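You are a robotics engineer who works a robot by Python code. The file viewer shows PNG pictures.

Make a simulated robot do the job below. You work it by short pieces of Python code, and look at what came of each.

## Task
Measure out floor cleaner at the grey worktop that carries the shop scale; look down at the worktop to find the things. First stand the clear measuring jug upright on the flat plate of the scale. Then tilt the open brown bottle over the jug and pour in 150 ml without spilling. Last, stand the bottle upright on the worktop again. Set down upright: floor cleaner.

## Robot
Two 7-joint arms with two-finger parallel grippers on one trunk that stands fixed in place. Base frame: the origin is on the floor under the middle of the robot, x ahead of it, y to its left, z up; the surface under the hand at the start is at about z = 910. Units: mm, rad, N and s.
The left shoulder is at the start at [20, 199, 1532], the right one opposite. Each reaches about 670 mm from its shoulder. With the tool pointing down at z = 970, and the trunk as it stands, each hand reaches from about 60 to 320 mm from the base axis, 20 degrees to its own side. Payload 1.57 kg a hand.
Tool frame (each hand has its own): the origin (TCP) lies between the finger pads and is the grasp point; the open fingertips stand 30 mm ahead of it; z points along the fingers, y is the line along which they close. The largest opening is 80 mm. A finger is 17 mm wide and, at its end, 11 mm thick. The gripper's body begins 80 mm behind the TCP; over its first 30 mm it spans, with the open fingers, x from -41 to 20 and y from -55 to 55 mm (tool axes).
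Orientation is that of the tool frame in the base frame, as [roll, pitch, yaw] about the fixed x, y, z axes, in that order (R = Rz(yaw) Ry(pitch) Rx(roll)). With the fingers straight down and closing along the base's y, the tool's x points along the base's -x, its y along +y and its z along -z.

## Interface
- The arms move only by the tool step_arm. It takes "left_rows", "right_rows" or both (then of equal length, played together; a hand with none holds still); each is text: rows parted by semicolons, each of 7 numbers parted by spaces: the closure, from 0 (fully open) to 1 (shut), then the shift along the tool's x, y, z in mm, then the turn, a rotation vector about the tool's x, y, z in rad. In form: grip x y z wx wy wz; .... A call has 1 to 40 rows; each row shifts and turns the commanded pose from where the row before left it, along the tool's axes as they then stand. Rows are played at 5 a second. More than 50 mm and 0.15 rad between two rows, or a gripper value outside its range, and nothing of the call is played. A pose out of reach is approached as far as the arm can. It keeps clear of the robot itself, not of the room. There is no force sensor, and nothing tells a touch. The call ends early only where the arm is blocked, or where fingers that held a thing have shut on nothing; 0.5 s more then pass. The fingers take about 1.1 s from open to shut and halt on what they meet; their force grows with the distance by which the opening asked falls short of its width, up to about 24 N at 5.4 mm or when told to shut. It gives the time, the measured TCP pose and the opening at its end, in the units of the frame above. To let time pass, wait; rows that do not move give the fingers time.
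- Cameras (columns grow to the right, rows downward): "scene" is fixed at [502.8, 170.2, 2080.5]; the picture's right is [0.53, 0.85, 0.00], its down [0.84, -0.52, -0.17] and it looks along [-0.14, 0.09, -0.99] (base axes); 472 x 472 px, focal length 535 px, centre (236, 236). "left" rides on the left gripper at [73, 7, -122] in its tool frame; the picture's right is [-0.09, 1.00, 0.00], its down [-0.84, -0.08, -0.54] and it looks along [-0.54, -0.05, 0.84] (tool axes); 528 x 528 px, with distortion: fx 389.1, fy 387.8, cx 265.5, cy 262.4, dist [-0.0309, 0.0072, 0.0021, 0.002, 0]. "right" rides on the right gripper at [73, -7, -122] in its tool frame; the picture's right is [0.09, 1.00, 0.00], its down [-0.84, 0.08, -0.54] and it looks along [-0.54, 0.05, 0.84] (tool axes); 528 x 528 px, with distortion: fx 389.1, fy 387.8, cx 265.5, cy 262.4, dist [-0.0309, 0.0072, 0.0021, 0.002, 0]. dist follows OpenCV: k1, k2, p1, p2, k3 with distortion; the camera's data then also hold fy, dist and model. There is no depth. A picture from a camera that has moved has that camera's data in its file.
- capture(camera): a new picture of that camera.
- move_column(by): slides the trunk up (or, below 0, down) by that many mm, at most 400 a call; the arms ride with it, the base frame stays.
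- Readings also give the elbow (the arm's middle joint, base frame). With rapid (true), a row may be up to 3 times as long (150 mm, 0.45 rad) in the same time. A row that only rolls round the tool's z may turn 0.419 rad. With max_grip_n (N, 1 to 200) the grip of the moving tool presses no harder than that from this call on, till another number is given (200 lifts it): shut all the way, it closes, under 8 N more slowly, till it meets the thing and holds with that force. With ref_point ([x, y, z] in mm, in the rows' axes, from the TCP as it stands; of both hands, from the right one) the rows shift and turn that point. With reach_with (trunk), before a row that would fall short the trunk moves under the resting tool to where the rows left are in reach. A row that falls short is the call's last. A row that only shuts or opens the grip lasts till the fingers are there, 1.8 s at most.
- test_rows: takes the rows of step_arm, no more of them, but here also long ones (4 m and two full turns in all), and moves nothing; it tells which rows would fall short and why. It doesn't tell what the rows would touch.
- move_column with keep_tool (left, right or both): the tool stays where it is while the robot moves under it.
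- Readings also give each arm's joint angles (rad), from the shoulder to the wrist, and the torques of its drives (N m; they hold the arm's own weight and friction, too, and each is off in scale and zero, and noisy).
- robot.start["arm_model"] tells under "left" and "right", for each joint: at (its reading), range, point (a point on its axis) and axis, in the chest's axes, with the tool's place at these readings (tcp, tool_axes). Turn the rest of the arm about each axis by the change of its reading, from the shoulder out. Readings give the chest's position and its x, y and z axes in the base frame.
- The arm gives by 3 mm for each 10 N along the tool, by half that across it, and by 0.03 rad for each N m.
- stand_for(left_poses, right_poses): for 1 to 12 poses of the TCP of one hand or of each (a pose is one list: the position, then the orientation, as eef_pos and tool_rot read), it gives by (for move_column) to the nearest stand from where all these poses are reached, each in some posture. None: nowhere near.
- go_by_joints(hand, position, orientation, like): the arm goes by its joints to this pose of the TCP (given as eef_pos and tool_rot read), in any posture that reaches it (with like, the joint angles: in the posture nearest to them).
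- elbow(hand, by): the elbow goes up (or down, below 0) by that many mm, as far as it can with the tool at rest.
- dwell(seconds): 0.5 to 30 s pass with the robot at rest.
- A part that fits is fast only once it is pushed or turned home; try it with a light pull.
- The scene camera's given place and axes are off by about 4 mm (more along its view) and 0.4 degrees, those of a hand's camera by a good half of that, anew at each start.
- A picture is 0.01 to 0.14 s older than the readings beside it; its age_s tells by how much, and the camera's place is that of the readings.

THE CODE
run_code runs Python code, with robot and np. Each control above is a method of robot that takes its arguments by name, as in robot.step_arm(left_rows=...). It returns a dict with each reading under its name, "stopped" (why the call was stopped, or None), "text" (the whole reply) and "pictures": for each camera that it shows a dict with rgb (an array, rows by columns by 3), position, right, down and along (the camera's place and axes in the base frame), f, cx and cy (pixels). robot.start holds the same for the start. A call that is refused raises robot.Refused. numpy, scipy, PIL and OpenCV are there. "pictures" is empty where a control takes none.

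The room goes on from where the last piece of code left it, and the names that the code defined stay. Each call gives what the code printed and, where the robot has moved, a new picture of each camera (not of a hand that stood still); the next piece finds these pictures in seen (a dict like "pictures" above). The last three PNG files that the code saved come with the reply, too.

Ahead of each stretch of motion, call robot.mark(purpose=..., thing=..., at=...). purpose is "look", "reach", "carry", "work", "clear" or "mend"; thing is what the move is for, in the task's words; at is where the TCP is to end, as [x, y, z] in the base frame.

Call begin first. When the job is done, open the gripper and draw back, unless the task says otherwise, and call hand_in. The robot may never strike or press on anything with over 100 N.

Request:
begin()

```text
The code runs in /workdir/runs/start0.
time_s: 0.0
left_eef_pos: [271.9, 296.3, 1348.4]
left_tool_rot: [3.141, 0.0, -3.14]
left_opening: 80.0
left_joint angles: [1.028, 1.307, -0.838, 2.117, 1.562, -1.817, 0.759]
left_joint torques: [5.23, 2.96, 3.8, 0.12, -0.01, -0.04, 0.01]
left_elbow: [97.4, 424.8, 1507.7]
right_eef_pos: [346.7, 42.3, 1331.8]
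right_tool_rot: [-3.141, 0.0, 3.141]
right_opening: 80.4
right_joint angles: [1.477, -0.056, -1.391, 1.232, -1.723, 1.712, -1.871]
right_joint torques: [8.27, -0.86, 4.1, 0.58, -0.01, 0.02, -0.01]
right_elbow: [258.7, -159.4, 1514.1]
trunk travel left (down, up): [-907.0, 333.0]
chest position: [-0.1, 0.5, 1531.3]
chest axes: [[1.0, 0.0, 0.0], [0.0, 1.0, 0.0], [0.0, 0.0, 1.0]]
at 0 s; pictures: scene, right, left
```

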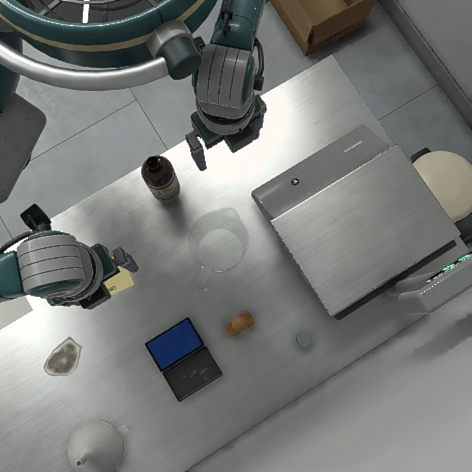

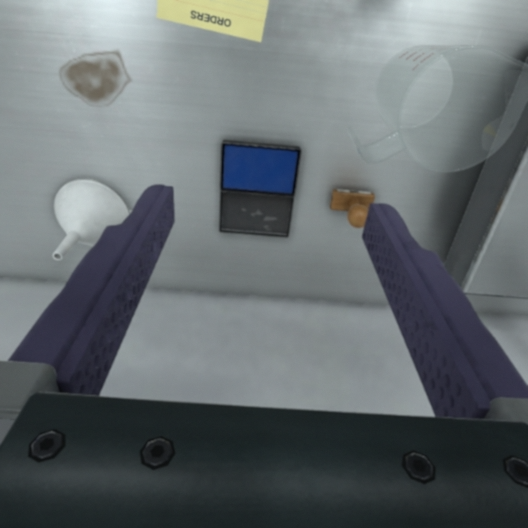

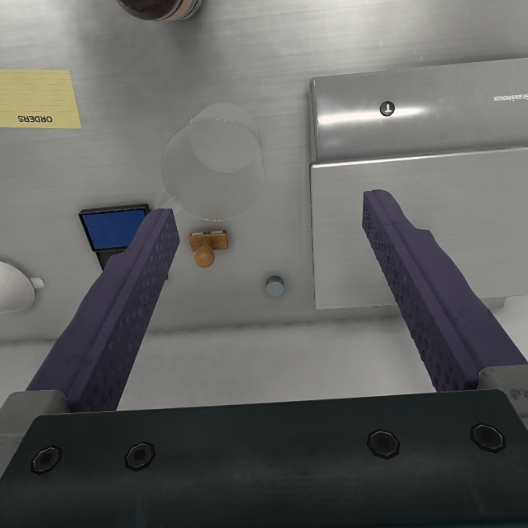

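```python
import json, cv2
from PIL import Image
st=robot.start
for k,v in st.items():
    if k not in('pictures','text'): print(k,v)
for c,p in st['pictures'].items():
    print(c,{k:v for k,v in p.items() if k!='rgb'})
    Image.fromarray(p['rgb']).resize((p['rgb'].shape[1]*2,p['rgb'].shape[0]*2),Image.LANCZOS).save(f'{c}0.png')
print([m for m in dir(robot) if not m.startswith('_')])
```

```text
stopped None
time_s 0.0
left_eef_pos [271.9, 296.3, 1348.4]
left_tool_rot [3.141, 0.0, -3.14]
left_opening 80.0
left_joint angles [1.028, 1.307, -0.838, 2.117, 1.562, -1.817, 0.759]
left_joint torques [5.23, 2.96, 3.8, 0.12, -0.01, -0.04, 0.01]
left_elbow [97.4, 424.8, 1507.7]
right_eef_pos [346.7, 42.3, 1331.8]
right_tool_rot [-3.141, 0.0, 3.141]
right_opening 80.4
right_joint angles [1.477, -0.056, -1.391, 1.232, -1.723, 1.712, -1.871]
right_joint torques [8.27, -0.86, 4.1, 0.58, -0.01, 0.02, -0.01]
right_elbow [258.7, -159.4, 1514.1]
trunk travel left (down, up) [-907.0, 333.0]
chest position [-0.1, 0.5, 1531.3]
chest axes [[1.0, 0.0, 0.0], [0.0, 1.0, 0.0], [0.0, 0.0, 1.0]]
arm_model {'left': {'at': [1.02852, 1.30795, -0.83706, 2.11708, 1.56137, -1.81636, 0.75835], 'range': [[-1.15192, 2.96706], [-0.40143, 2.56563], [-2.56563, 2.56563], [0.03491, 2.51327], [-2.86234, 2.86234], [-2.00713, 2.00713], [-3.00197, 3.00197]], 'point': [[20.0, 137.8, 0.0], [20.0, 198.9, 0.0], [36.0, 268.2, -9.6], [98.4, 424.9, -26.8], [166.2, 396.8, -9.8], [272.0, 296.7, 26.8], [272.0, 296.7, -28.2]], 'axis': [[0.0, -1.0, 0.0], [0.5161, 0.0, 0.8565], [-0.2226, -0.9656, 0.1341], [0.1706, -0.174, -0.9699], [-0.7045, 0.6666, -0.2435], [-0.6872, -0.7264, -0.0002], [-0.0005, 0.0002, 1.0]], 'slides': [False, False, False, False, False, False, False], 'tcp': [272.1, 296.6, -183.2], 'tool_axes': [[-1.0, -0.0007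, -0.0005], [-0.0007, 1.0, -0.0002], [0.0005, -0.0002, -1.0]]}, 'right': {'at': [1.47655, -0.05672, -1.3919, 1.23273, -1.72212, 1.71199, -1.87099], 'range': [[-1.15192, 2.96706], [-0.40143, 2.56563], [-2.56563, 2.56563], [0.03491, 2.51327], [-2.86234, 2.86234], [-2.00713, 2.00713], [-3.00197, 3.00197]], 'point': [[20.0, -137.8, 0.0], [20.0, -198.9, 0.0], [91.3, -194.9, -6.7], [256.7, -159.6, -17.7], [302.4, -100.0, -11.6], [346.4, 42.0, 9.5], [346.4, 42.0, -45.5]], 'axis': [[0.0, -1.0, 0.0], [-0.094, 0.0, -0.9956], [0.994, 0.0567, -0.0939], [0.1026, -0.1777, 0.9787], [0.2931, 0.9456, 0.1409], [-0.9552, 0.2961, -0.0001], [0.0002, 0.0001, -1.0]], 'slides': [False, False, False, False, False, False, False], 'tcp': [346.4, 42.0, -200.5], 'tool_axes': [[-1.0, 0.0003, -0.0002], [0.0003, 1.0, 0.0001], [0.0002, 0.0001, -1.0]]}}
scene {'position': array([ 502.8,  170.2, 2080.5]), 'right': array([0.5261, 0.8505, 0.    ]), 'down': array([ 0.838 , -0.5184, -0.1703]), 'along': array([-0.1448,  0.0896, -0.9854]), 'f': 535.0, 'cx': 236.0, 'cy': 236.0, 'age_s': 0.027}
right {'position': array([ 272.7,   35. , 1452.6]), 'right': array([-9.170e-02,  9.958e-01, -2.000e-04]), 'down': array([0.8371, 0.0773, 0.5416]), 'along': array([ 0.5393,  0.0494, -0.8407]), 'f': 389.1, 'cx': 265.5, 'cy': 262.4, 'fy': 387.8, 'dist': array([-0.0309,  0.0072,  0.0021,  0.002 ,  0.    ]), 'model': 'radial', 'age_s': 0.029}
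left {'position': array([ 200. ,  302.3, 1469. ]), 'right': array([0.0919, 0.9958, 0.    ]), 'down': array([ 0.8357, -0.0771,  0.5437]), 'along': array([ 0.5414, -0.05  , -0.8392]), 'f': 389.1, 'cx': 265.5, 'cy': 262.4, 'fy': 387.8, 'dist': array([-0.0309,  0.0072,  0.0021,  0.002 ,  0.    ]), 'model': 'radial', 'age_s': 0.041}
['Refused', 'start']
at 0 s; pictures: scene0.png, right0.png, left0.png
```

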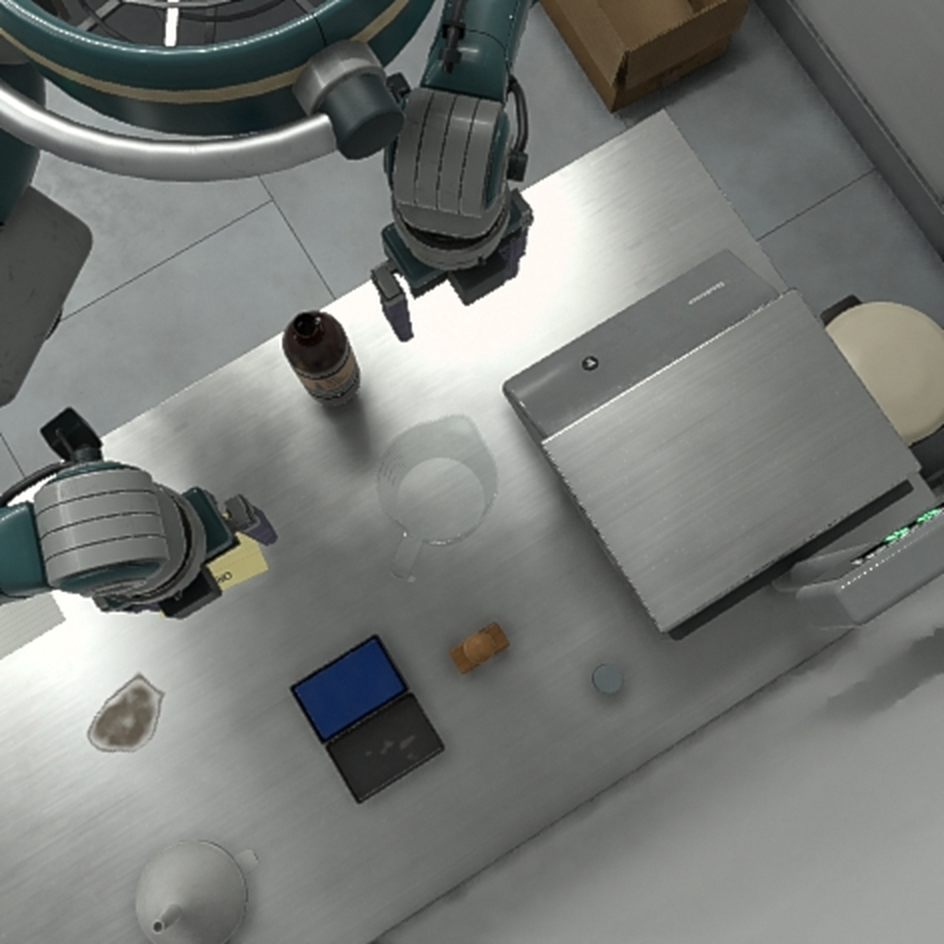

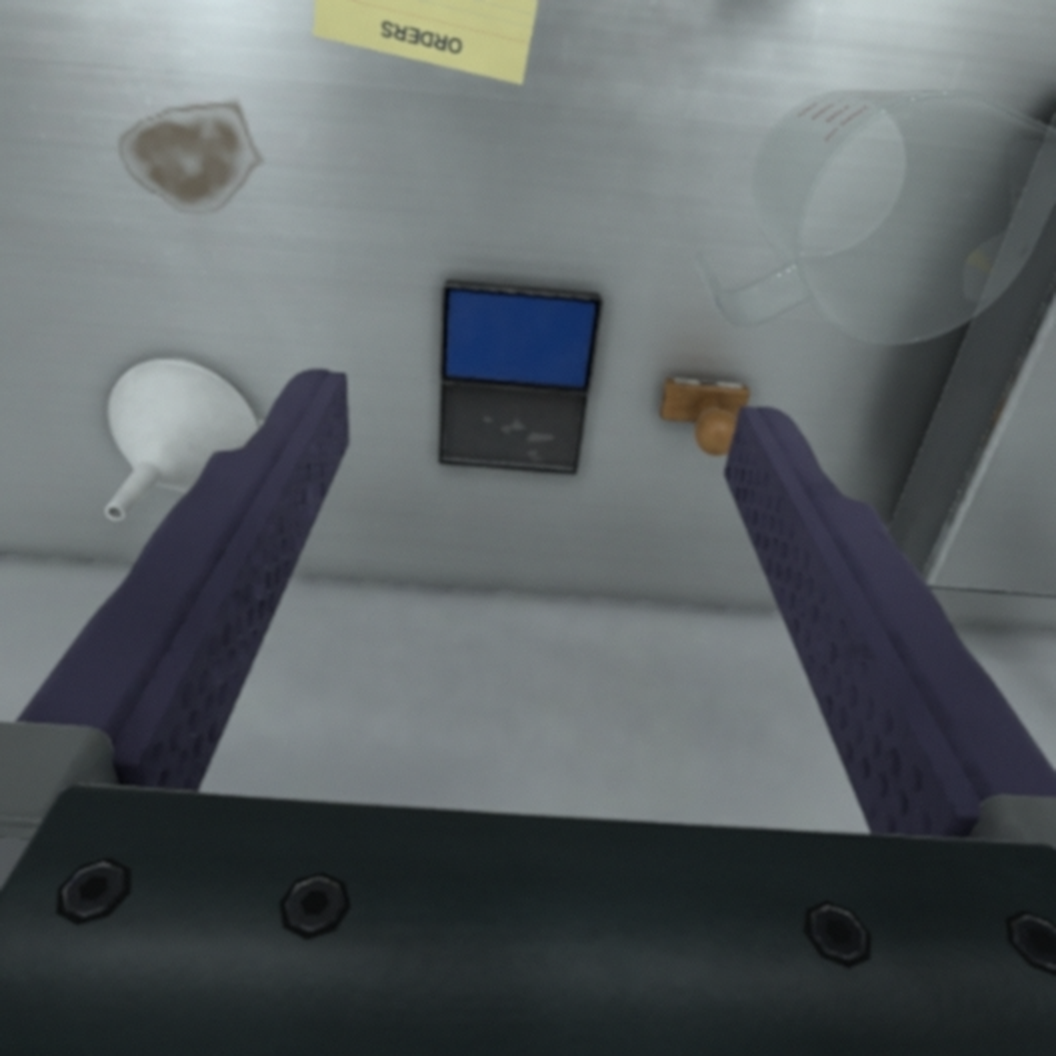

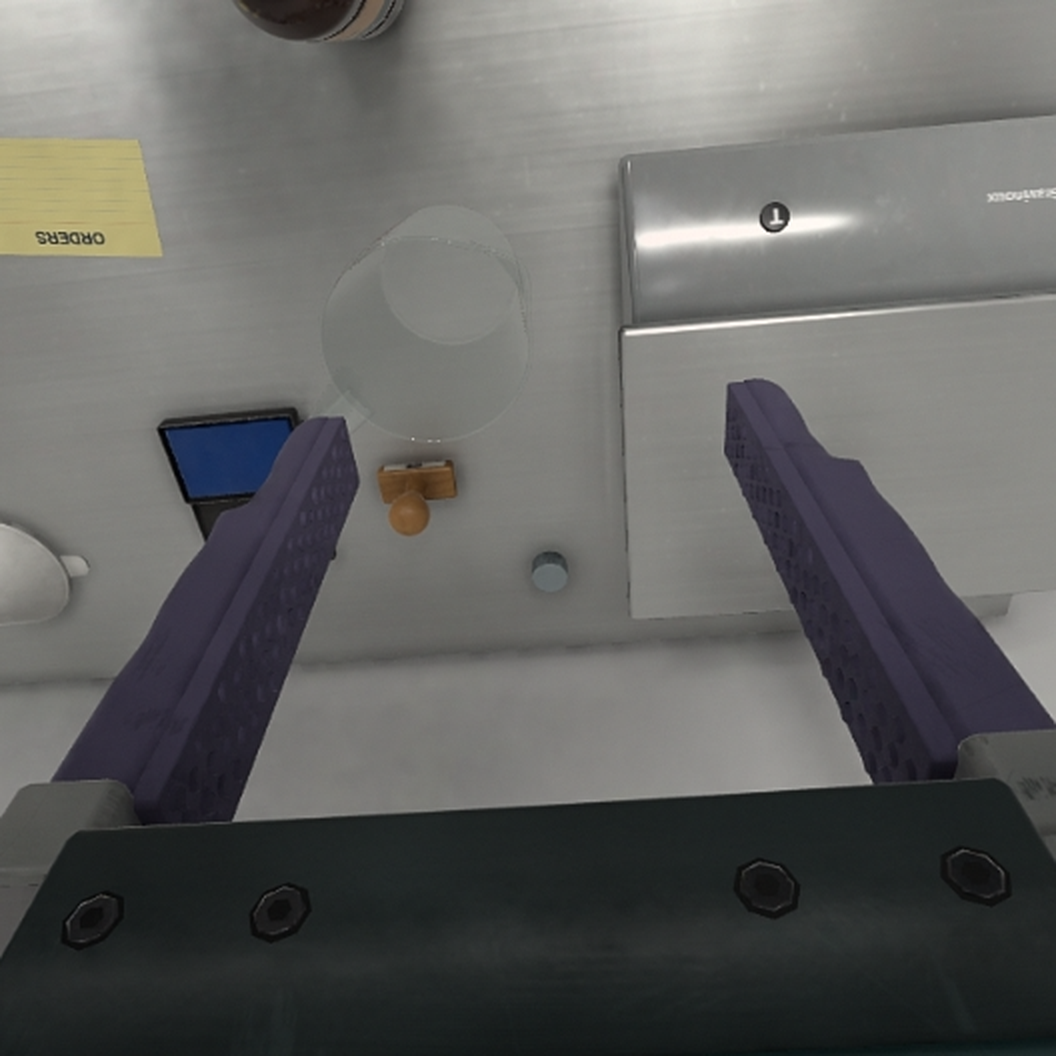

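```python
from scipy.spatial.transform import Rotation as Rot
from scipy.optimize import least_squares
from PIL import ImageDraw
def K(p): return np.array([[p['f'],0,p['cx']],[0,p.get('fy',p['f']),p['cy']],[0,0,1.]])
def D(p): return np.array(p.get('dist',np.zeros(5)),float)
def CR(p): return np.stack([p['right'],p['down'],p['along']],1)
def ray(p,u,v):
    n=cv2.undistortPoints(np.array([[[u,v]]],float),K(p),D(p))[0,0]
    d=CR(p)@np.array([n[0],n[1],1.]); return np.array(p['position'],float),d/np.linalg.norm(d)
def onz(p,u,v,z):
    o,d=ray(p,u,v); return o+d*(z-o[2])/d[2]
def proj(p,X):
    X=np.atleast_2d(np.array(X,float)); Xc=(X-p['position'])@CR(p)
    uv,_=cv2.projectPoints(Xc,np.zeros(3),np.zeros(3),K(p),D(p)); return uv[:,0]
def tri(obs):
    A=np.zeros((3,3));b=np.zeros(3)
    for p,u,v in obs:
        o,d=ray(p,u,v);M=np.eye(3)-np.outer(d,d);A+=M;b+=M@o
    X=np.linalg.solve(A,b)
    return X.round(1),[ (proj(p,X)[0]-[u,v]).round(1).tolist() for p,u,v in obs]
def crop(p,x0,y0,x1,y1,s,name,stretch=True,curves=(),grid=10):
    a=p['rgb'][y0:y1,x0:x1].astype(float)
    if stretch:
        if stretch is True: lo,hi=np.percentile(a,[1,99.5])
        else: lo,hi=stretch
        a=np.clip((a-lo)/(hi-lo),0,1)*255
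    im=Image.fromarray(a.astype(np.uint8)).resize(((x1-x0)*s,(y1-y0)*s),Image.BICUBIC)
    d=ImageDraw.Draw(im)
    if grid:
        for x in range((x0//grid+1)*grid,x1,grid):
            X=(x-x0+.5)*s; d.line([X,0,X,8],fill=(255,0,0)); d.text((X-8,10),str(x),fill=(255,0,0))
        for y in range((y0//grid+1)*grid,y1,grid):
            Y=(y-y0+.5)*s; d.line([0,Y,8,Y],fill=(255,0,0)); d.text((10,Y-5),str(y),fill=(255,0,0))
    for c,col in curves:
        uv=proj(p,c)
        for u,v in uv:
            X=(u-x0+.5)*s;Y=(v-y0+.5)*s; d.ellipse([X-1,Y-1,X+1,Y+1],fill=col)
    im.save(name)
P0=st['pictures']
crop(P0['scene'],170,190,270,300,9,'a.png')
crop(P0['right'],335,25,528,190,5,'b.png',stretch=(100,190))
crop(P0['left'],140,90,280,235,7,'c.png',stretch=(110,180))
```

```text
at 0 s; pictures: a.png, b.png, c.png
```

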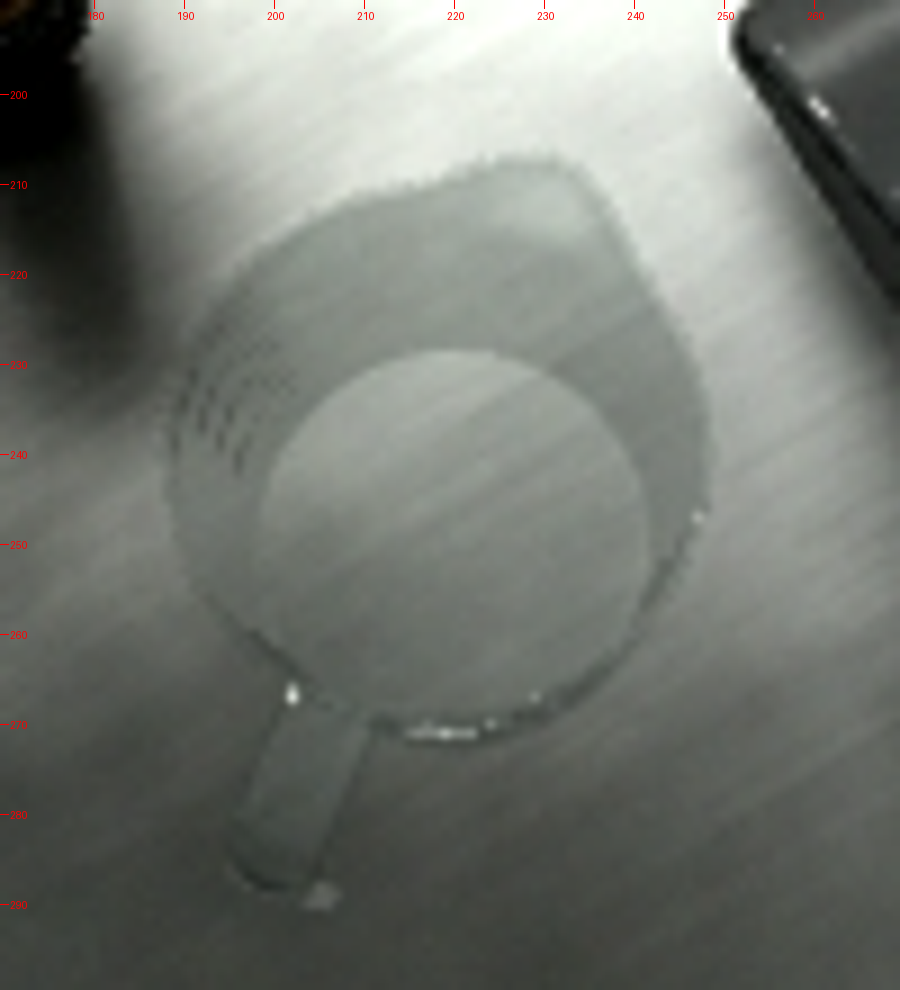

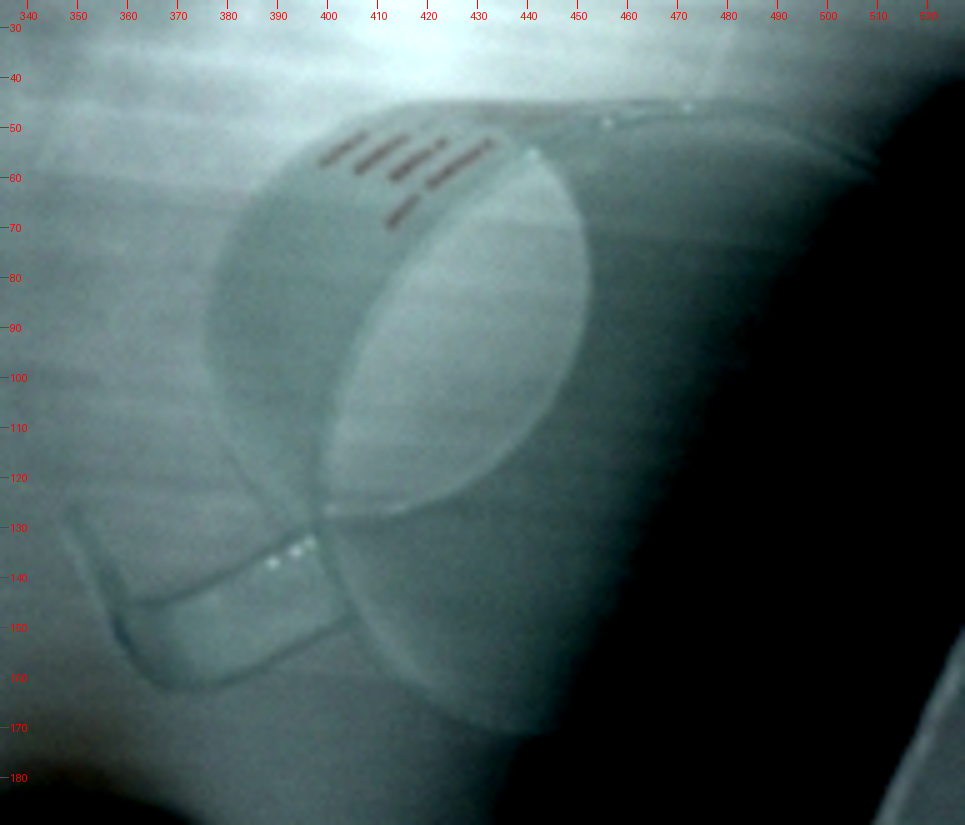

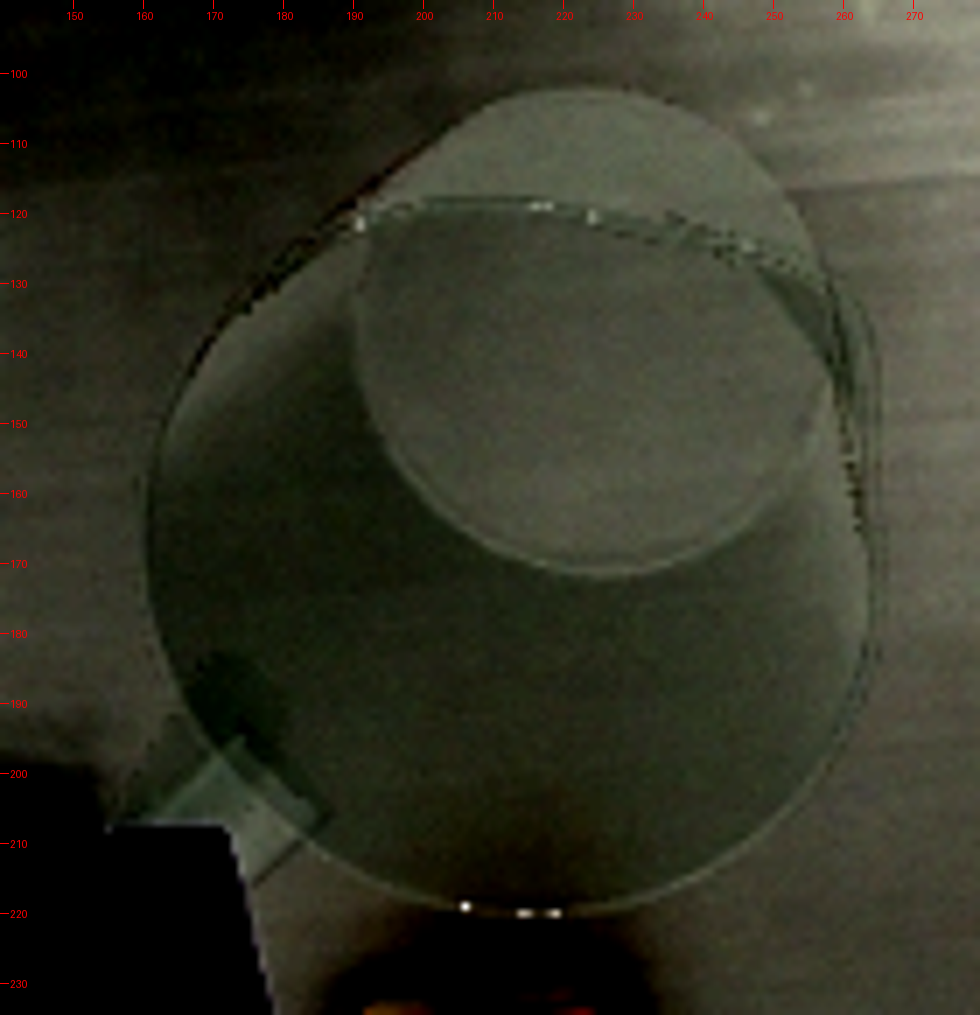

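```python
S,Rr,L=P0['scene'],P0['right'],P0['left']
print('note',tri([(L,81,127.5),(Rr,261,42),(S,134,284)]))
print('pad corner',tri([(L,148,204),(Rr,300,147),(S,188,317)]))
print('pad corner2',tri([(L,79,210),(Rr,222,141),(S,145,344)]))
print('cap',tri([(L,274,286),(S,303.5,339)]))
print('knob',tri([(L,204,257),(S,239.5,323),(Rr,358.5,215)]))
print('plate NL',tri([(L,311,164.5),(S,271,220.5)]))
print('plate FL',tri([(L,316,308.5),(S,331,315.5),(Rr,463,292)]))
print('T',tri([(L,387,108),(S,294.5,181.5)]))
def circ(c,r,n=120):
    t=np.linspace(0,2*np.pi,n,endpoint=False); return np.stack([c[0]+r*np.cos(t),c[1]+r*np.sin(t),np.full(n,c[2])],1)
def fitc(obs,x0,fixz=None):
    def f(x):
        z=x[2] if fixz is None else fixz
        return [np.linalg.norm(onz(p,u,v,z)[:2]-x[:2])-x[3] for p,u,v in obs]
    s=least_squares(f,x0); return s.x.round(1),np.round(s.fun,1)
rim=[(L,160.3,165),(L,166,188),(L,190,214),(L,215,220.5),(L,240,215),(L,258,199),(L,264.5,180),(L,205,117.5),(L,175,133),
 (S,188,240),(S,192,256),(S,219,272),(S,238,263),(S,248.3,240),(S,200,216.5),
 (Rr,398,122),(Rr,403,147),(Rr,418,165),(Rr,442,172),(Rr,411,85),(Rr,435,59)]
print(fitc(rim,[350,240,1030,55]))
base=[(L,190,135),(L,223,102),(L,226,172),(L,259,140),(L,200,162),(L,247,111),
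(S,198,250),(S,220,228.3),(S,241.7,250),(Rr,375.5,92),(Rr,452.5,82),(Rr,408,127.5),(Rr,420,44.5),(Rr,440,111),(Rr,388,61)]
print(fitc(base,[350,240,910,45]))
crop(S,130,145,195,215,14,'a.png',stretch=(0,140))
crop(S,370,220,472,330,9,'b.png',stretch=False)
crop(L,105,0,215,40,9,'c.png',stretch=(0,160))
```

```text
note (array([304.4,  32.1, 915.7]), [[-1.6, -2.8], [0.0, 4.2], [0.0, -0.3]])
pad corner (array([427.6,  96.6, 916. ]), [[-1.5, -2.6], [-0.4, 3.2], [0.6, -0.4]])
pad corner2 (array([427.5, -11.5, 918.6]), [[-0.3, -1.7], [-0.5, 2.7], [-0.1, -0.5]])
cap (array([596.5, 280.1, 931.1]), [[-0.2, -0.0], [0.1, -0.0]])
knob (array([496.2, 182.1, 974.8]), [[-0.3, -2.5], [-0.2, -0.4], [-0.4, 3.4]])
plate NL (array([ 356.9,  342.8, 1019.2]), [[0.7, 0.1], [-0.4, 0.2]])
plate FL (array([ 579.3,  343. , 1015.9]), [[-0.2, -1.2], [0.1, -0.4], [-0.4, 1.6]])
T (array([307.4, 436.8, 984.6]), [[-0.1, 0.0], [0.1, -0.0]])
(array([ 341.1,  230.6, 1056.2,   58.7]), array([-1.6, -1.1,  1.8,  2.4,  2.2,  1.4, -0.5, -1.5, -3.5,  0.7,  1.4,
        3.8, -0. , -1.1,  0.5, -0.7, -2.7, -3.3, -4. ,  1.4,  4.4]))
(array([338.4, 229.3, 919.5,  48.8]), array([-3.3, -4. ,  4.2,  2.3,  2.6, -0.8, -1.8, -1.8,  0. , -1.5,  1.5,
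       -4.5,  5.9, -2. ,  3.1]))
at 0 s; pictures: a.png, b.png, c.png
```

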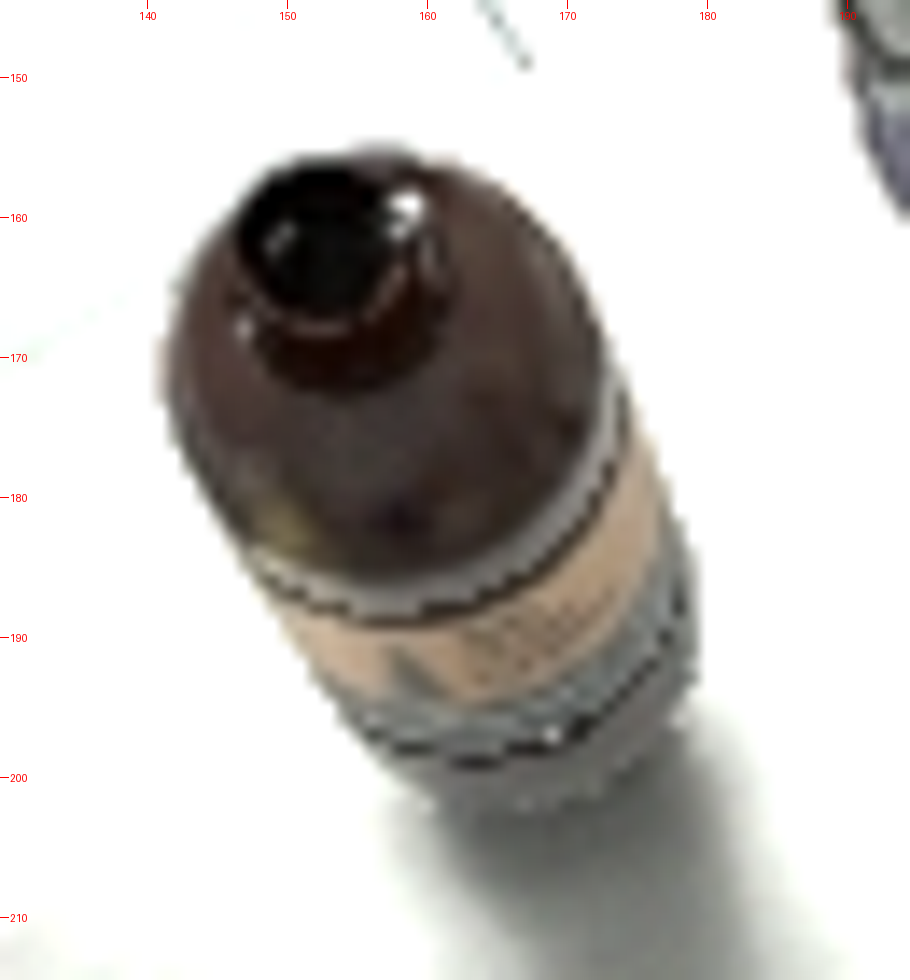

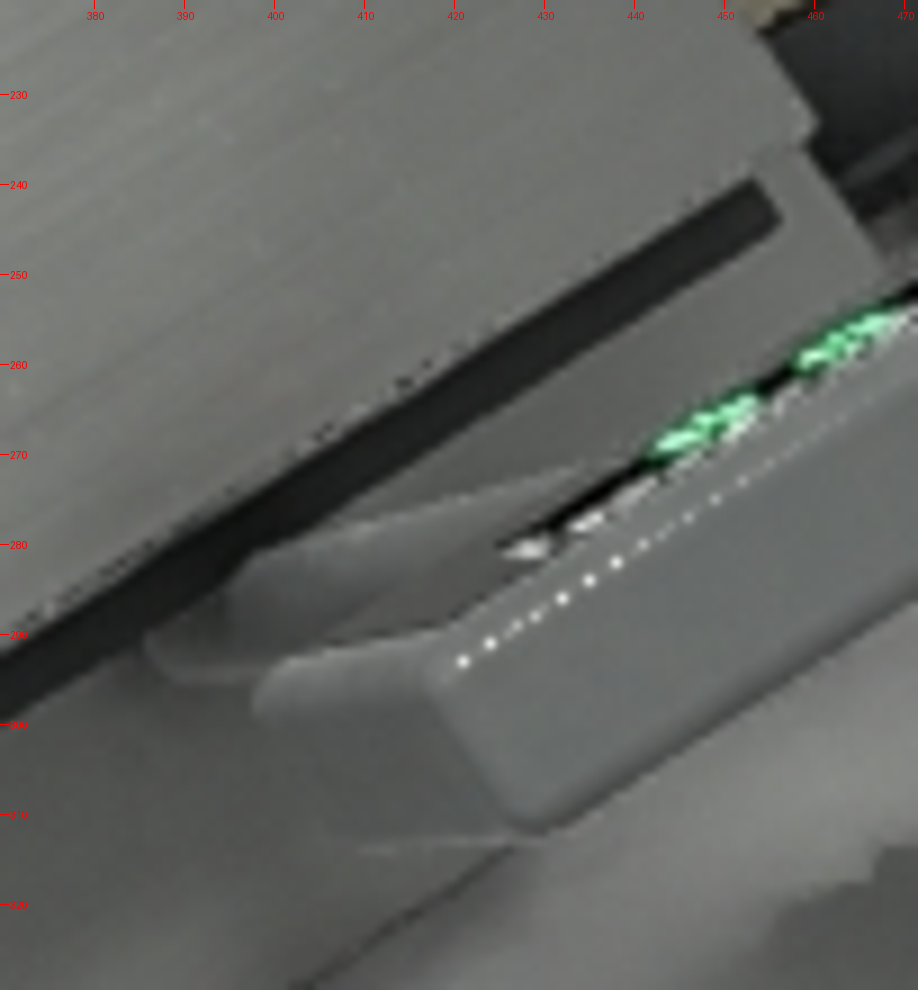

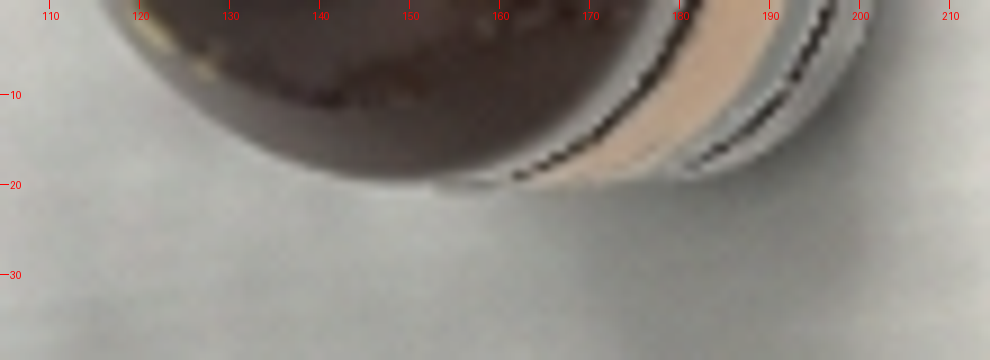

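```python
def RM(rpy): return Rot.from_euler('xyz',rpy).as_matrix()
def pose(r,h): return np.array(r[h+'_eef_pos'],float),RM(r[h+'_tool_rot'])
for h,nm in(('left','a.png'),('right','b.png')):
    p,R=pose(st,h); c=P0[h]
    print(h,R.T@(c['position']-p),(R.T@CR(c)).round(4))
    pts=[p+R@np.array([x,y,z]) for y in(-40,40) for x in(-8.5,8.5) for z in np.arange(-60,31,5)]
    crop(c,130,165,420,310,4,nm,stretch=(20,170),curves=[(np.array(pts),(255,255,0))])
crop(S,0,0,240,240,4,'c.png',stretch=False,grid=20)
for uv in[(54,216),(184,141),(332,55)]: print(onz(S,*uv,912))
for uv in[(271,220.5),(331,315.5),(397,145),(460,234)]: print(onz(S,*uv,1017))
for uv in[(251,193),(363,125)]: print(onz(S,*uv,960))
print(onz(S,165,188.5,915))
```

```text
left [  71.89035289    6.18597708 -120.59635504] [[-9.350e-02 -8.356e-01 -5.413e-01]
 [ 9.957e-01 -7.810e-02 -5.140e-02]
 [ 6.000e-04 -5.437e-01  8.392e-01]]
right [  73.99566063   -7.41544634 -120.79562642] [[ 9.230e-02 -8.371e-01 -5.393e-01]
 [ 9.957e-01  7.750e-02  5.020e-02]
 [-4.000e-04 -5.416e-01  8.407e-01]]
[ 78.98035198 -45.05146769 912.        ]
[ 81.06202945 291.29618687 912.        ]
[ 82.25980566 696.14337671 912.        ]
[ 356.73507351  344.03132293 1017.        ]
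[ 579.76554514  342.33514053 1017.        ]
[ 359.34073019  652.47379328 1017.        ]
[ 580.92494524  653.62575359 1017.        ]
[275.17106776 349.0621269  960.        ]
[274.25984699 640.83624641 960.        ]
[155.62834455 197.53459176 915.        ]
at 0 s; pictures: a.png, b.png, c.png
```

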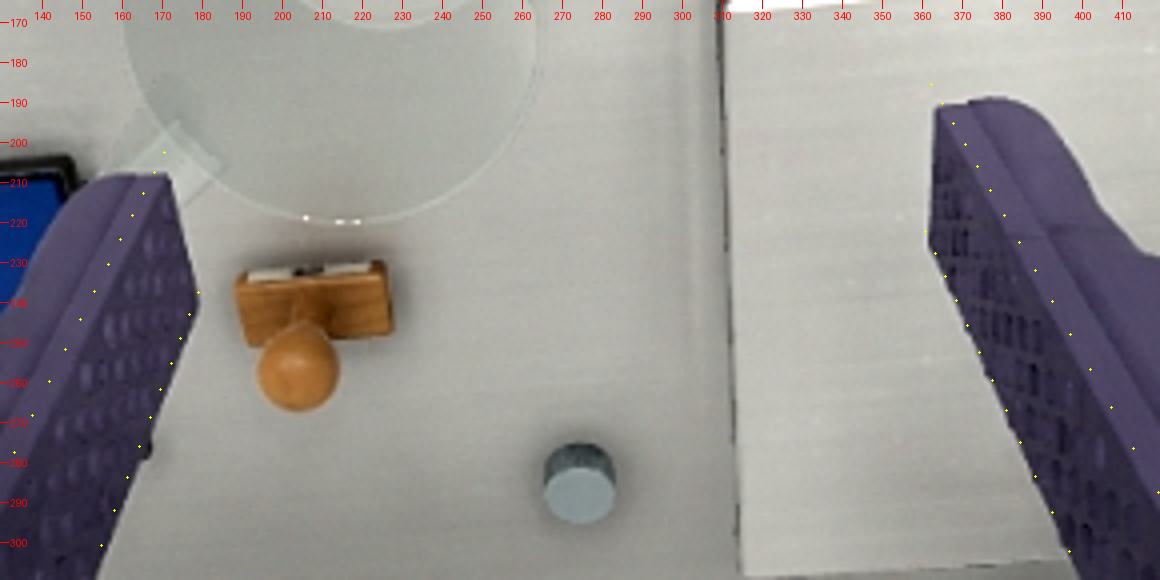

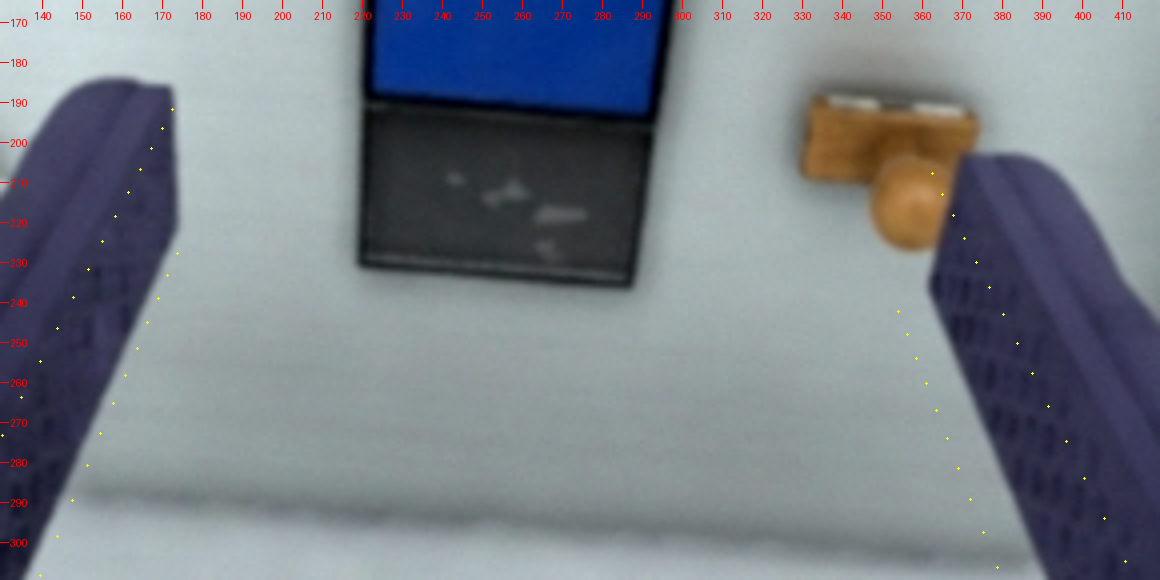

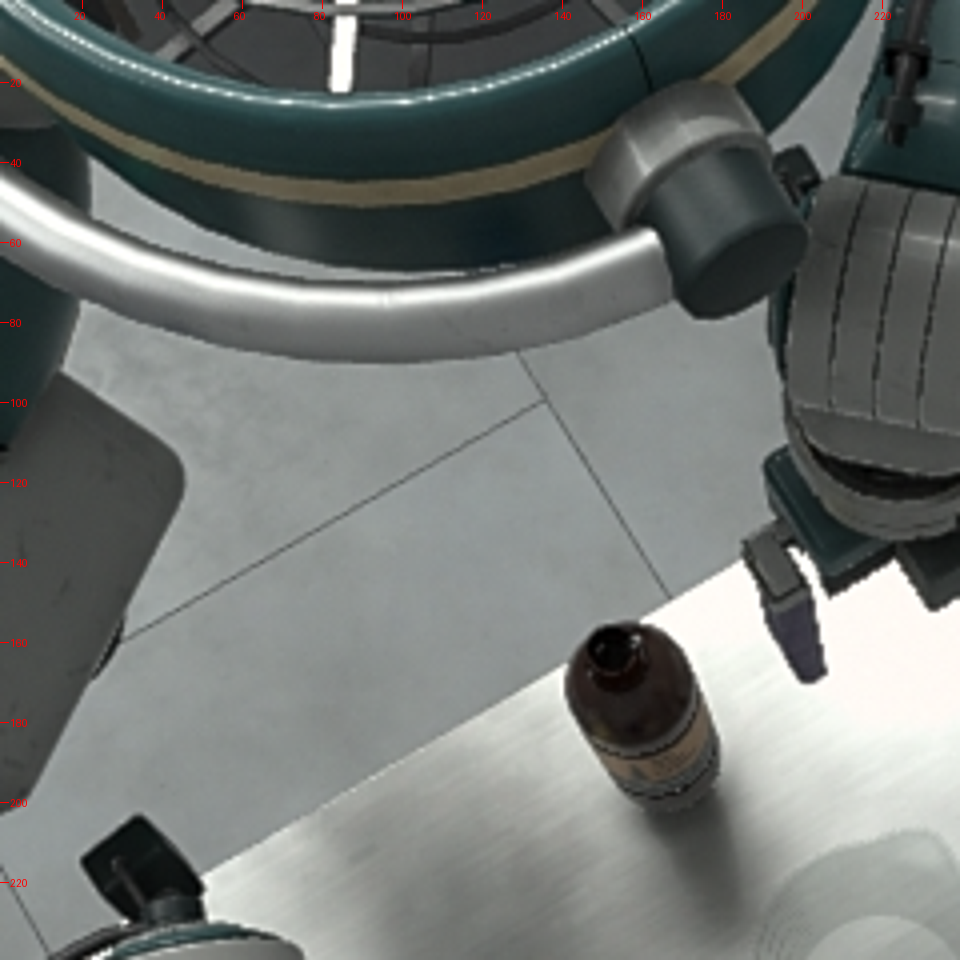

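```python
crop(S,30,260,270,420,5,'a.png',stretch=False,grid=10)
crop(Rr,40,0,310,270,4,'b.png',stretch=False,grid=10)
crop(L,0,55,250,300,4,'c.png',stretch=False,grid=10)
```

```text
at 0 s; pictures: a.png, b.png, c.png
```

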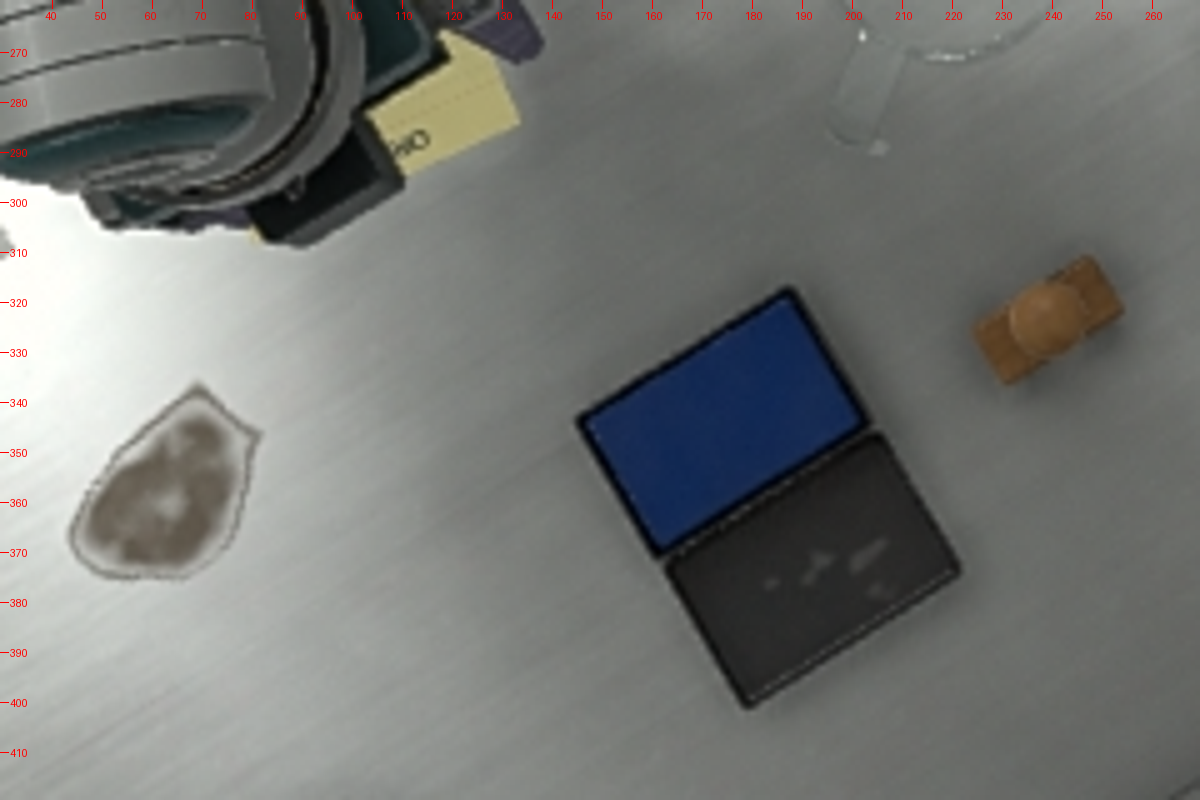

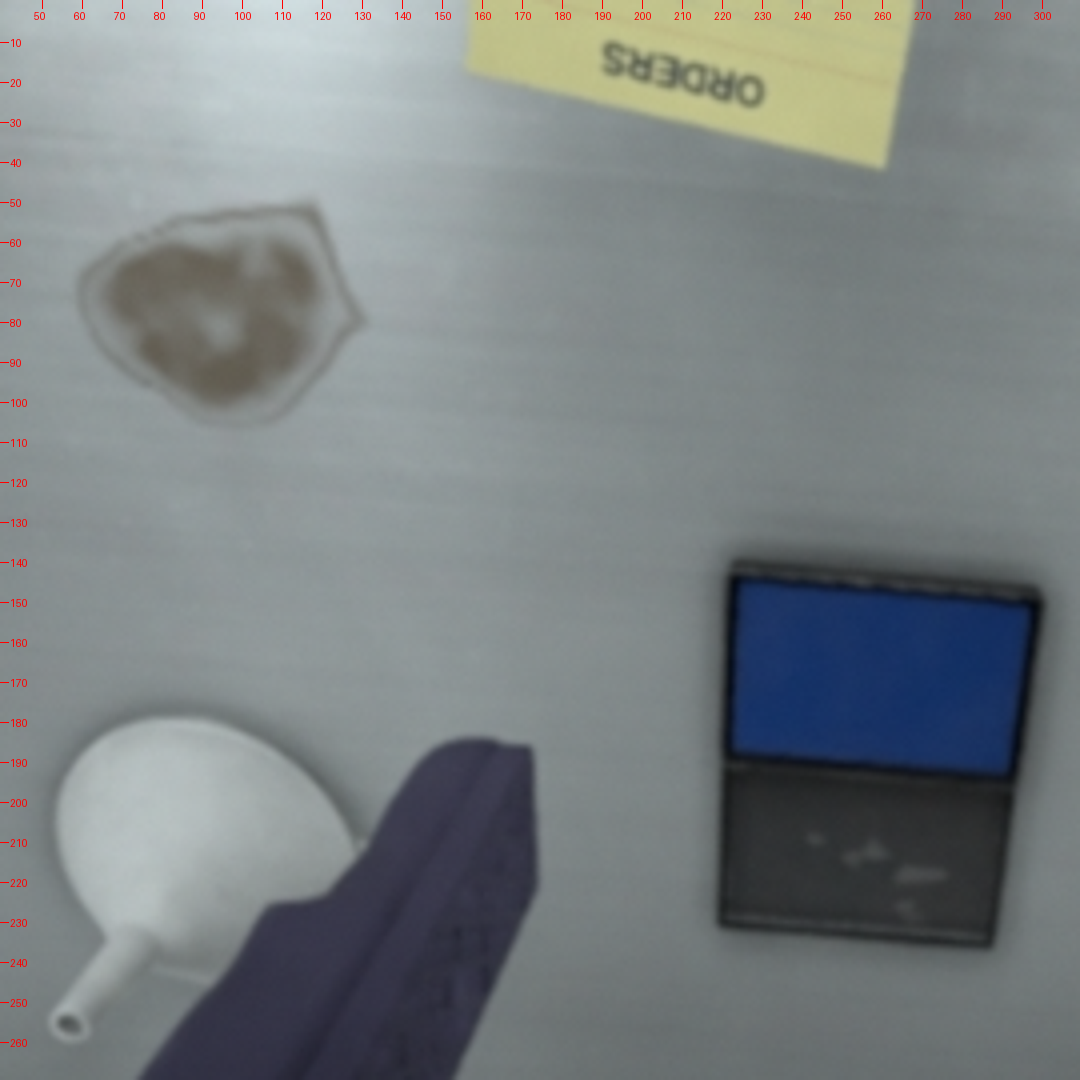

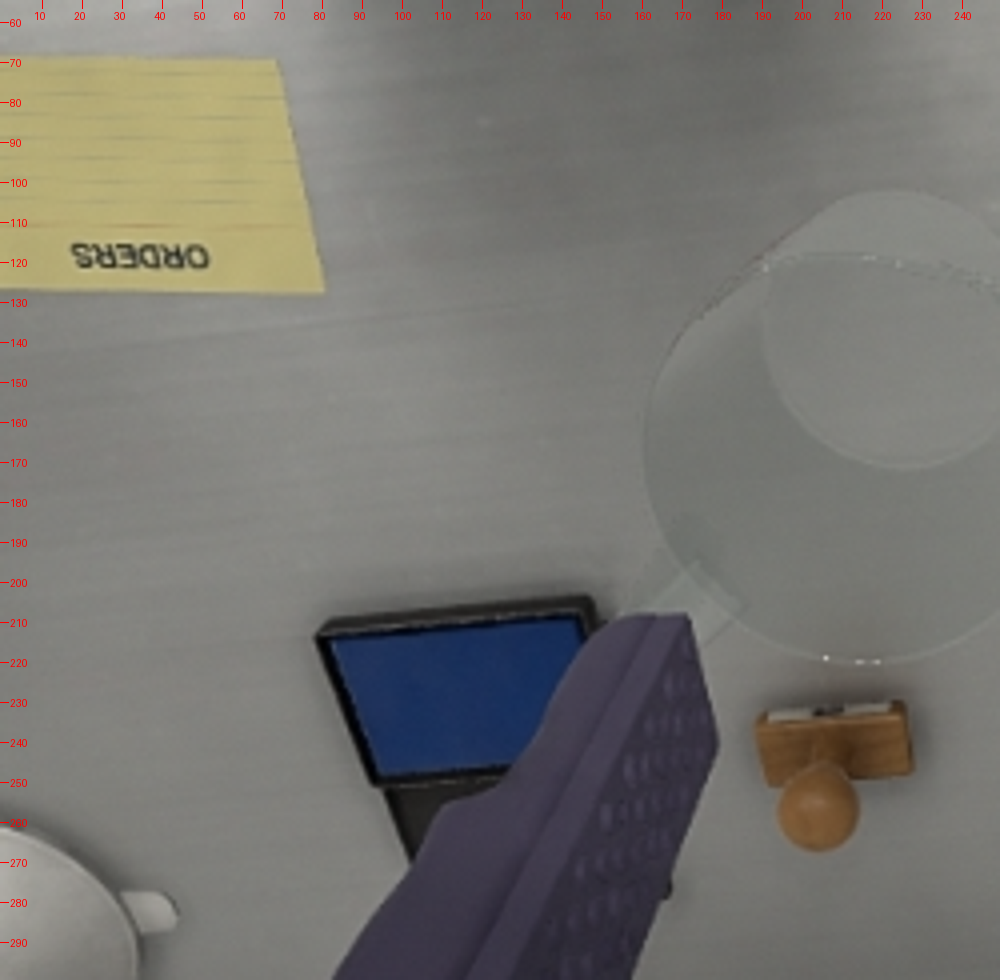

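```python
PIC={'S0':('scene',P0['scene']),'R0':('right',P0['right']),'L0':('left',P0['left'])}
OBS={
'note':{'L0':(80.8,127.8),'R0':(260.8,41.8),'S0':(133.8,284)},
'O':{'L0':(48.8,118.6),'R0':(226.8,22.2),'S0':(113,287.4)},
'stain':{'R0':(94,81),'S0':(63,360)},
'stain2':{'R0':(118,51.5),'S0':(69.3,337)},
'blue1':{'L0':(82,214),'R0':(223.8,144.7),'S0':(147,344.3)},
'blue2':{'L0':(142.7,209),'R0':(297.3,150.5),'S0':(186.6,319)},
'blue3':{'L0':(95,248.3),'R0':(222.8,187.6),'S0':(162,367.8)},
'lidspot':{'R0':(243,209),'S0':(183.7,376)},
'knob':{'L0':(204,256.8),'S0':(238.8,323.2),'R0':(358.5,215.3)},
'cap':{'L0':(274.3,286),'S0':(303.7,339.2)},
'plateNL':{'L0':(311,164.5),'S0':(271,220.5)},
'plateFL':{'L0':(315,308.5),'S0':(331,315.5),'R0':(463,292)},
'T':{'L0':(387,108),'S0':(294.5,181.5)},
'fun':{'R0':(56.6,255.4),'S0':(79,462.7)},
}
FLAT=['note','O','stain','stain2']
FING={'L0':[(-1,1,171.3,208),(-1,-1,179,240),(1,1,363,190.7),(1,-1,361.7,225)],'R0':[(-1,1,172.5,186),(-1,-1,174,221),(1,1,369.8,203),(1,-1,361.5,236.5)]}
FP={'L0':pose(st,'left'),'R0':pose(st,'right')}
CAL={c:np.zeros(6) for c in('scene','left','right')}
def fix(cam,p,cal=None):
    d=(cal or CAL)[cam]; R=CR(p); U,_,Vt=np.linalg.svd(R); R=U@Vt
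    q=dict(p); q['position']=p['position']+R@d[:3]; R2=R@Rot.from_rotvec(d[3:]).as_matrix()
    q['right'],q['down'],q['along']=R2.T; return q
def BA():
    global CAL,PTS,ZT
    names=list(OBS); X0=np.concatenate([tri([(PIC[k][1],*uv) for k,uv in OBS[n].items()])[0] for n in names])
    def unpack(x): return {'scene':x[:6]*[1,1,1,.001,.001,.001],'left':x[6:12]*[1,1,1,.001,.001,.001],'right':x[12:18]*[1,1,1,.001,.001,.001]}
    def f(x):
        cal=unpack(x); zt=x[18]; fg=x[19:22]; X=x[22:].reshape(-1,3); r=[]
        Q={k:fix(c,p,cal) for k,(c,p) in PIC.items()}
        for i,n in enumerate(names):
            for k,uv in OBS[n].items(): r+=list((proj(Q[k],X[i])[0]-uv)/0.6)
            if n in FLAT: r.append((X[i,2]-zt)/0.5)
        for k,fs in FING.items():
            p,R=FP[k]
            for sy,sx,u,v in fs: r+=list((proj(Q[k],p+R@np.array([sx*fg[0],sy*fg[1],fg[2]]))[0]-[u,v])/1.2)
        r+=list(x[:6]/[4,4,7,7,7,7])+list(x[6:12]/[2.2,2.2,3,4,4,4])+list(x[12:18]/[2.2,2.2,3,4,4,4])+[(zt-910)/5]+list((fg-[8.5,40,30])/[1,.6,1])
        return np.array(r)
    s=least_squares(f,np.r_[np.zeros(18),910,8.5,40,30,X0],loss='soft_l1')
    CAL=unpack(s.x); ZT=s.x[18]; PTS=dict(zip(names,s.x[22:].reshape(-1,3)))
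    print('rms',np.sqrt(np.mean(s.fun**2)).round(2),'max',np.abs(s.fun).max().round(1),'zt',ZT.round(1),s.x[19:22].round(1)); print(s.x[:18].reshape(3,6).round(1))
    for n in names: print(n,PTS[n].round(1))
BA()
m={id(P0['scene']):fix('scene',P0['scene']),id(P0['left']):fix('left',P0['left']),id(P0['right']):fix('right',P0['right'])}
print(fitc([(m[id(p)],u,v) for p,u,v in rim],[350,240,1030,55]))
print(fitc([(m[id(p)],u,v) for p,u,v in base],[350,240,910,45]))
Sf,Lf,Rf=[fix(c,P0[c]) for c in('scene','left','right')]
print('handle tip',tri([(Sf,205,289),(Rf,349,128)]),'handle root',tri([(Sf,202,267),(Rf,398,131)]),tri([(Sf,211,271),(Rf,403,148)]),'bend',tri([(Sf,195,283),(Rf,361,145)]),tri([(Sf,204.5,287),(Rf,368,162)]))
bb=[(Sf,179.3,189),(Sf,176,197.5),(Sf,166,202.5),(Sf,158,200),(Lf,202,0),(Lf,198,9),(Lf,190,17),(Lf,181,19.8)]
print('bottle base',fitc(bb,[155,197,915,31],fixz=ZT+5))
lab=[(Sf,157,185.8),(Sf,166,183),(Sf,172,175),(Sf,148.5,183.5),(Lf,176,0),(Lf,170,11),(Lf,160,18)]
print('label top',fitc(lab,[155,197,1000,31]))
for z in(1060,1080,1090,1100,1120): print(z,onz(Sf,152.8,161.7,z))
```

```text
rms 0.42 max 1.8 zt 911.0 [ 7.9 40.3 29.9]
[[-1.3  0.3  0.2 -1.5  1.   0.5]
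 [ 0.2 -0.9 -1.1  3.7 -2.7  1. ]
 [-1.4  1.5  5.5 -2.7 -0.9 -0.8]]
note [305.5  29.6 911. ]
O [288.5 -12.1 910.9]
stain [ 367.4 -179.2  911. ]
stain2 [ 331.  -144.9  911. ]
blue1 [432.7  -9.4 920.7]
blue2 [431.   90.3 925.5]
blue3 [492.8  -7.2 925.5]
lidspot [530.4  22.4 912.3]
knob [497.8 180.1 971.7]
cap [599.3 279.3 921.7]
plateNL [ 357.   342.5 1010.1]
plateFL [ 581.6  341.2 1012.3]
T [306.9 439.1 973.3]
fun [ 559.  -207.6 1033.2]
(array([ 342.3,  229.2, 1051.2,   59. ]), array([-0.6, -1.4,  0.1,  0.1,  0.2,  0.1, -0.8,  1.3, -1.1,  0.5,  0.9,
        3. , -0.6, -1.1,  0.8, -0.7, -0.7,  0.3,  0.3, -1.1,  0.4]))
(array([340.2, 229. , 912.8,  49.1]), array([-1.1, -0.3,  0.8,  0.6,  1.5,  0.8, -0.7, -1.3, -1.2, -0.9, -0. ,
       -0.3,  1.7, -0.3,  0.6]))
handle tip (array([396.8, 156.4, 914.4]), [[0.1, -0.1], [-0.2, 0.1]]) handle root (array([ 367.4,  176.2, 1042.8]), [[0.3, -1.1], [-1.9, 1.3]]) (array([ 383.7,  186.7, 1042.6]), [[0.2, -0.8], [-1.4, 0.9]]) bend (array([ 387.1,  146.7, 1030.1]), [[-0.0, 0.0], [0.1, -0.0]]) (array([ 404.1,  158.2, 1032.2]), [[-0.1, 0.2], [0.4, -0.2]])
bottle base (array([159.5, 198.2, 916.7,  31.4]), array([-1.8, -1.2,  0.2, -0.1,  1.1,  0.8,  0.7,  0.3]))
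label top (array([ 160. ,  198.3, 1057. ,   30.9]), array([-0.1,  0. , -0.1,  0. , -0.1,  0.3, -0.1]))
1060 [ 140.43681945  200.22118772 1060.        ]
1080 [ 147.53137143  199.60760187 1080.        ]
1090 [ 151.07864741  199.30080894 1090.        ]
1100 [ 154.6259234   198.99401601 1100.        ]
1120 [ 161.72047538  198.38043016 1120.        ]
at 0 s; pictures: none, as the robot has not moved
```

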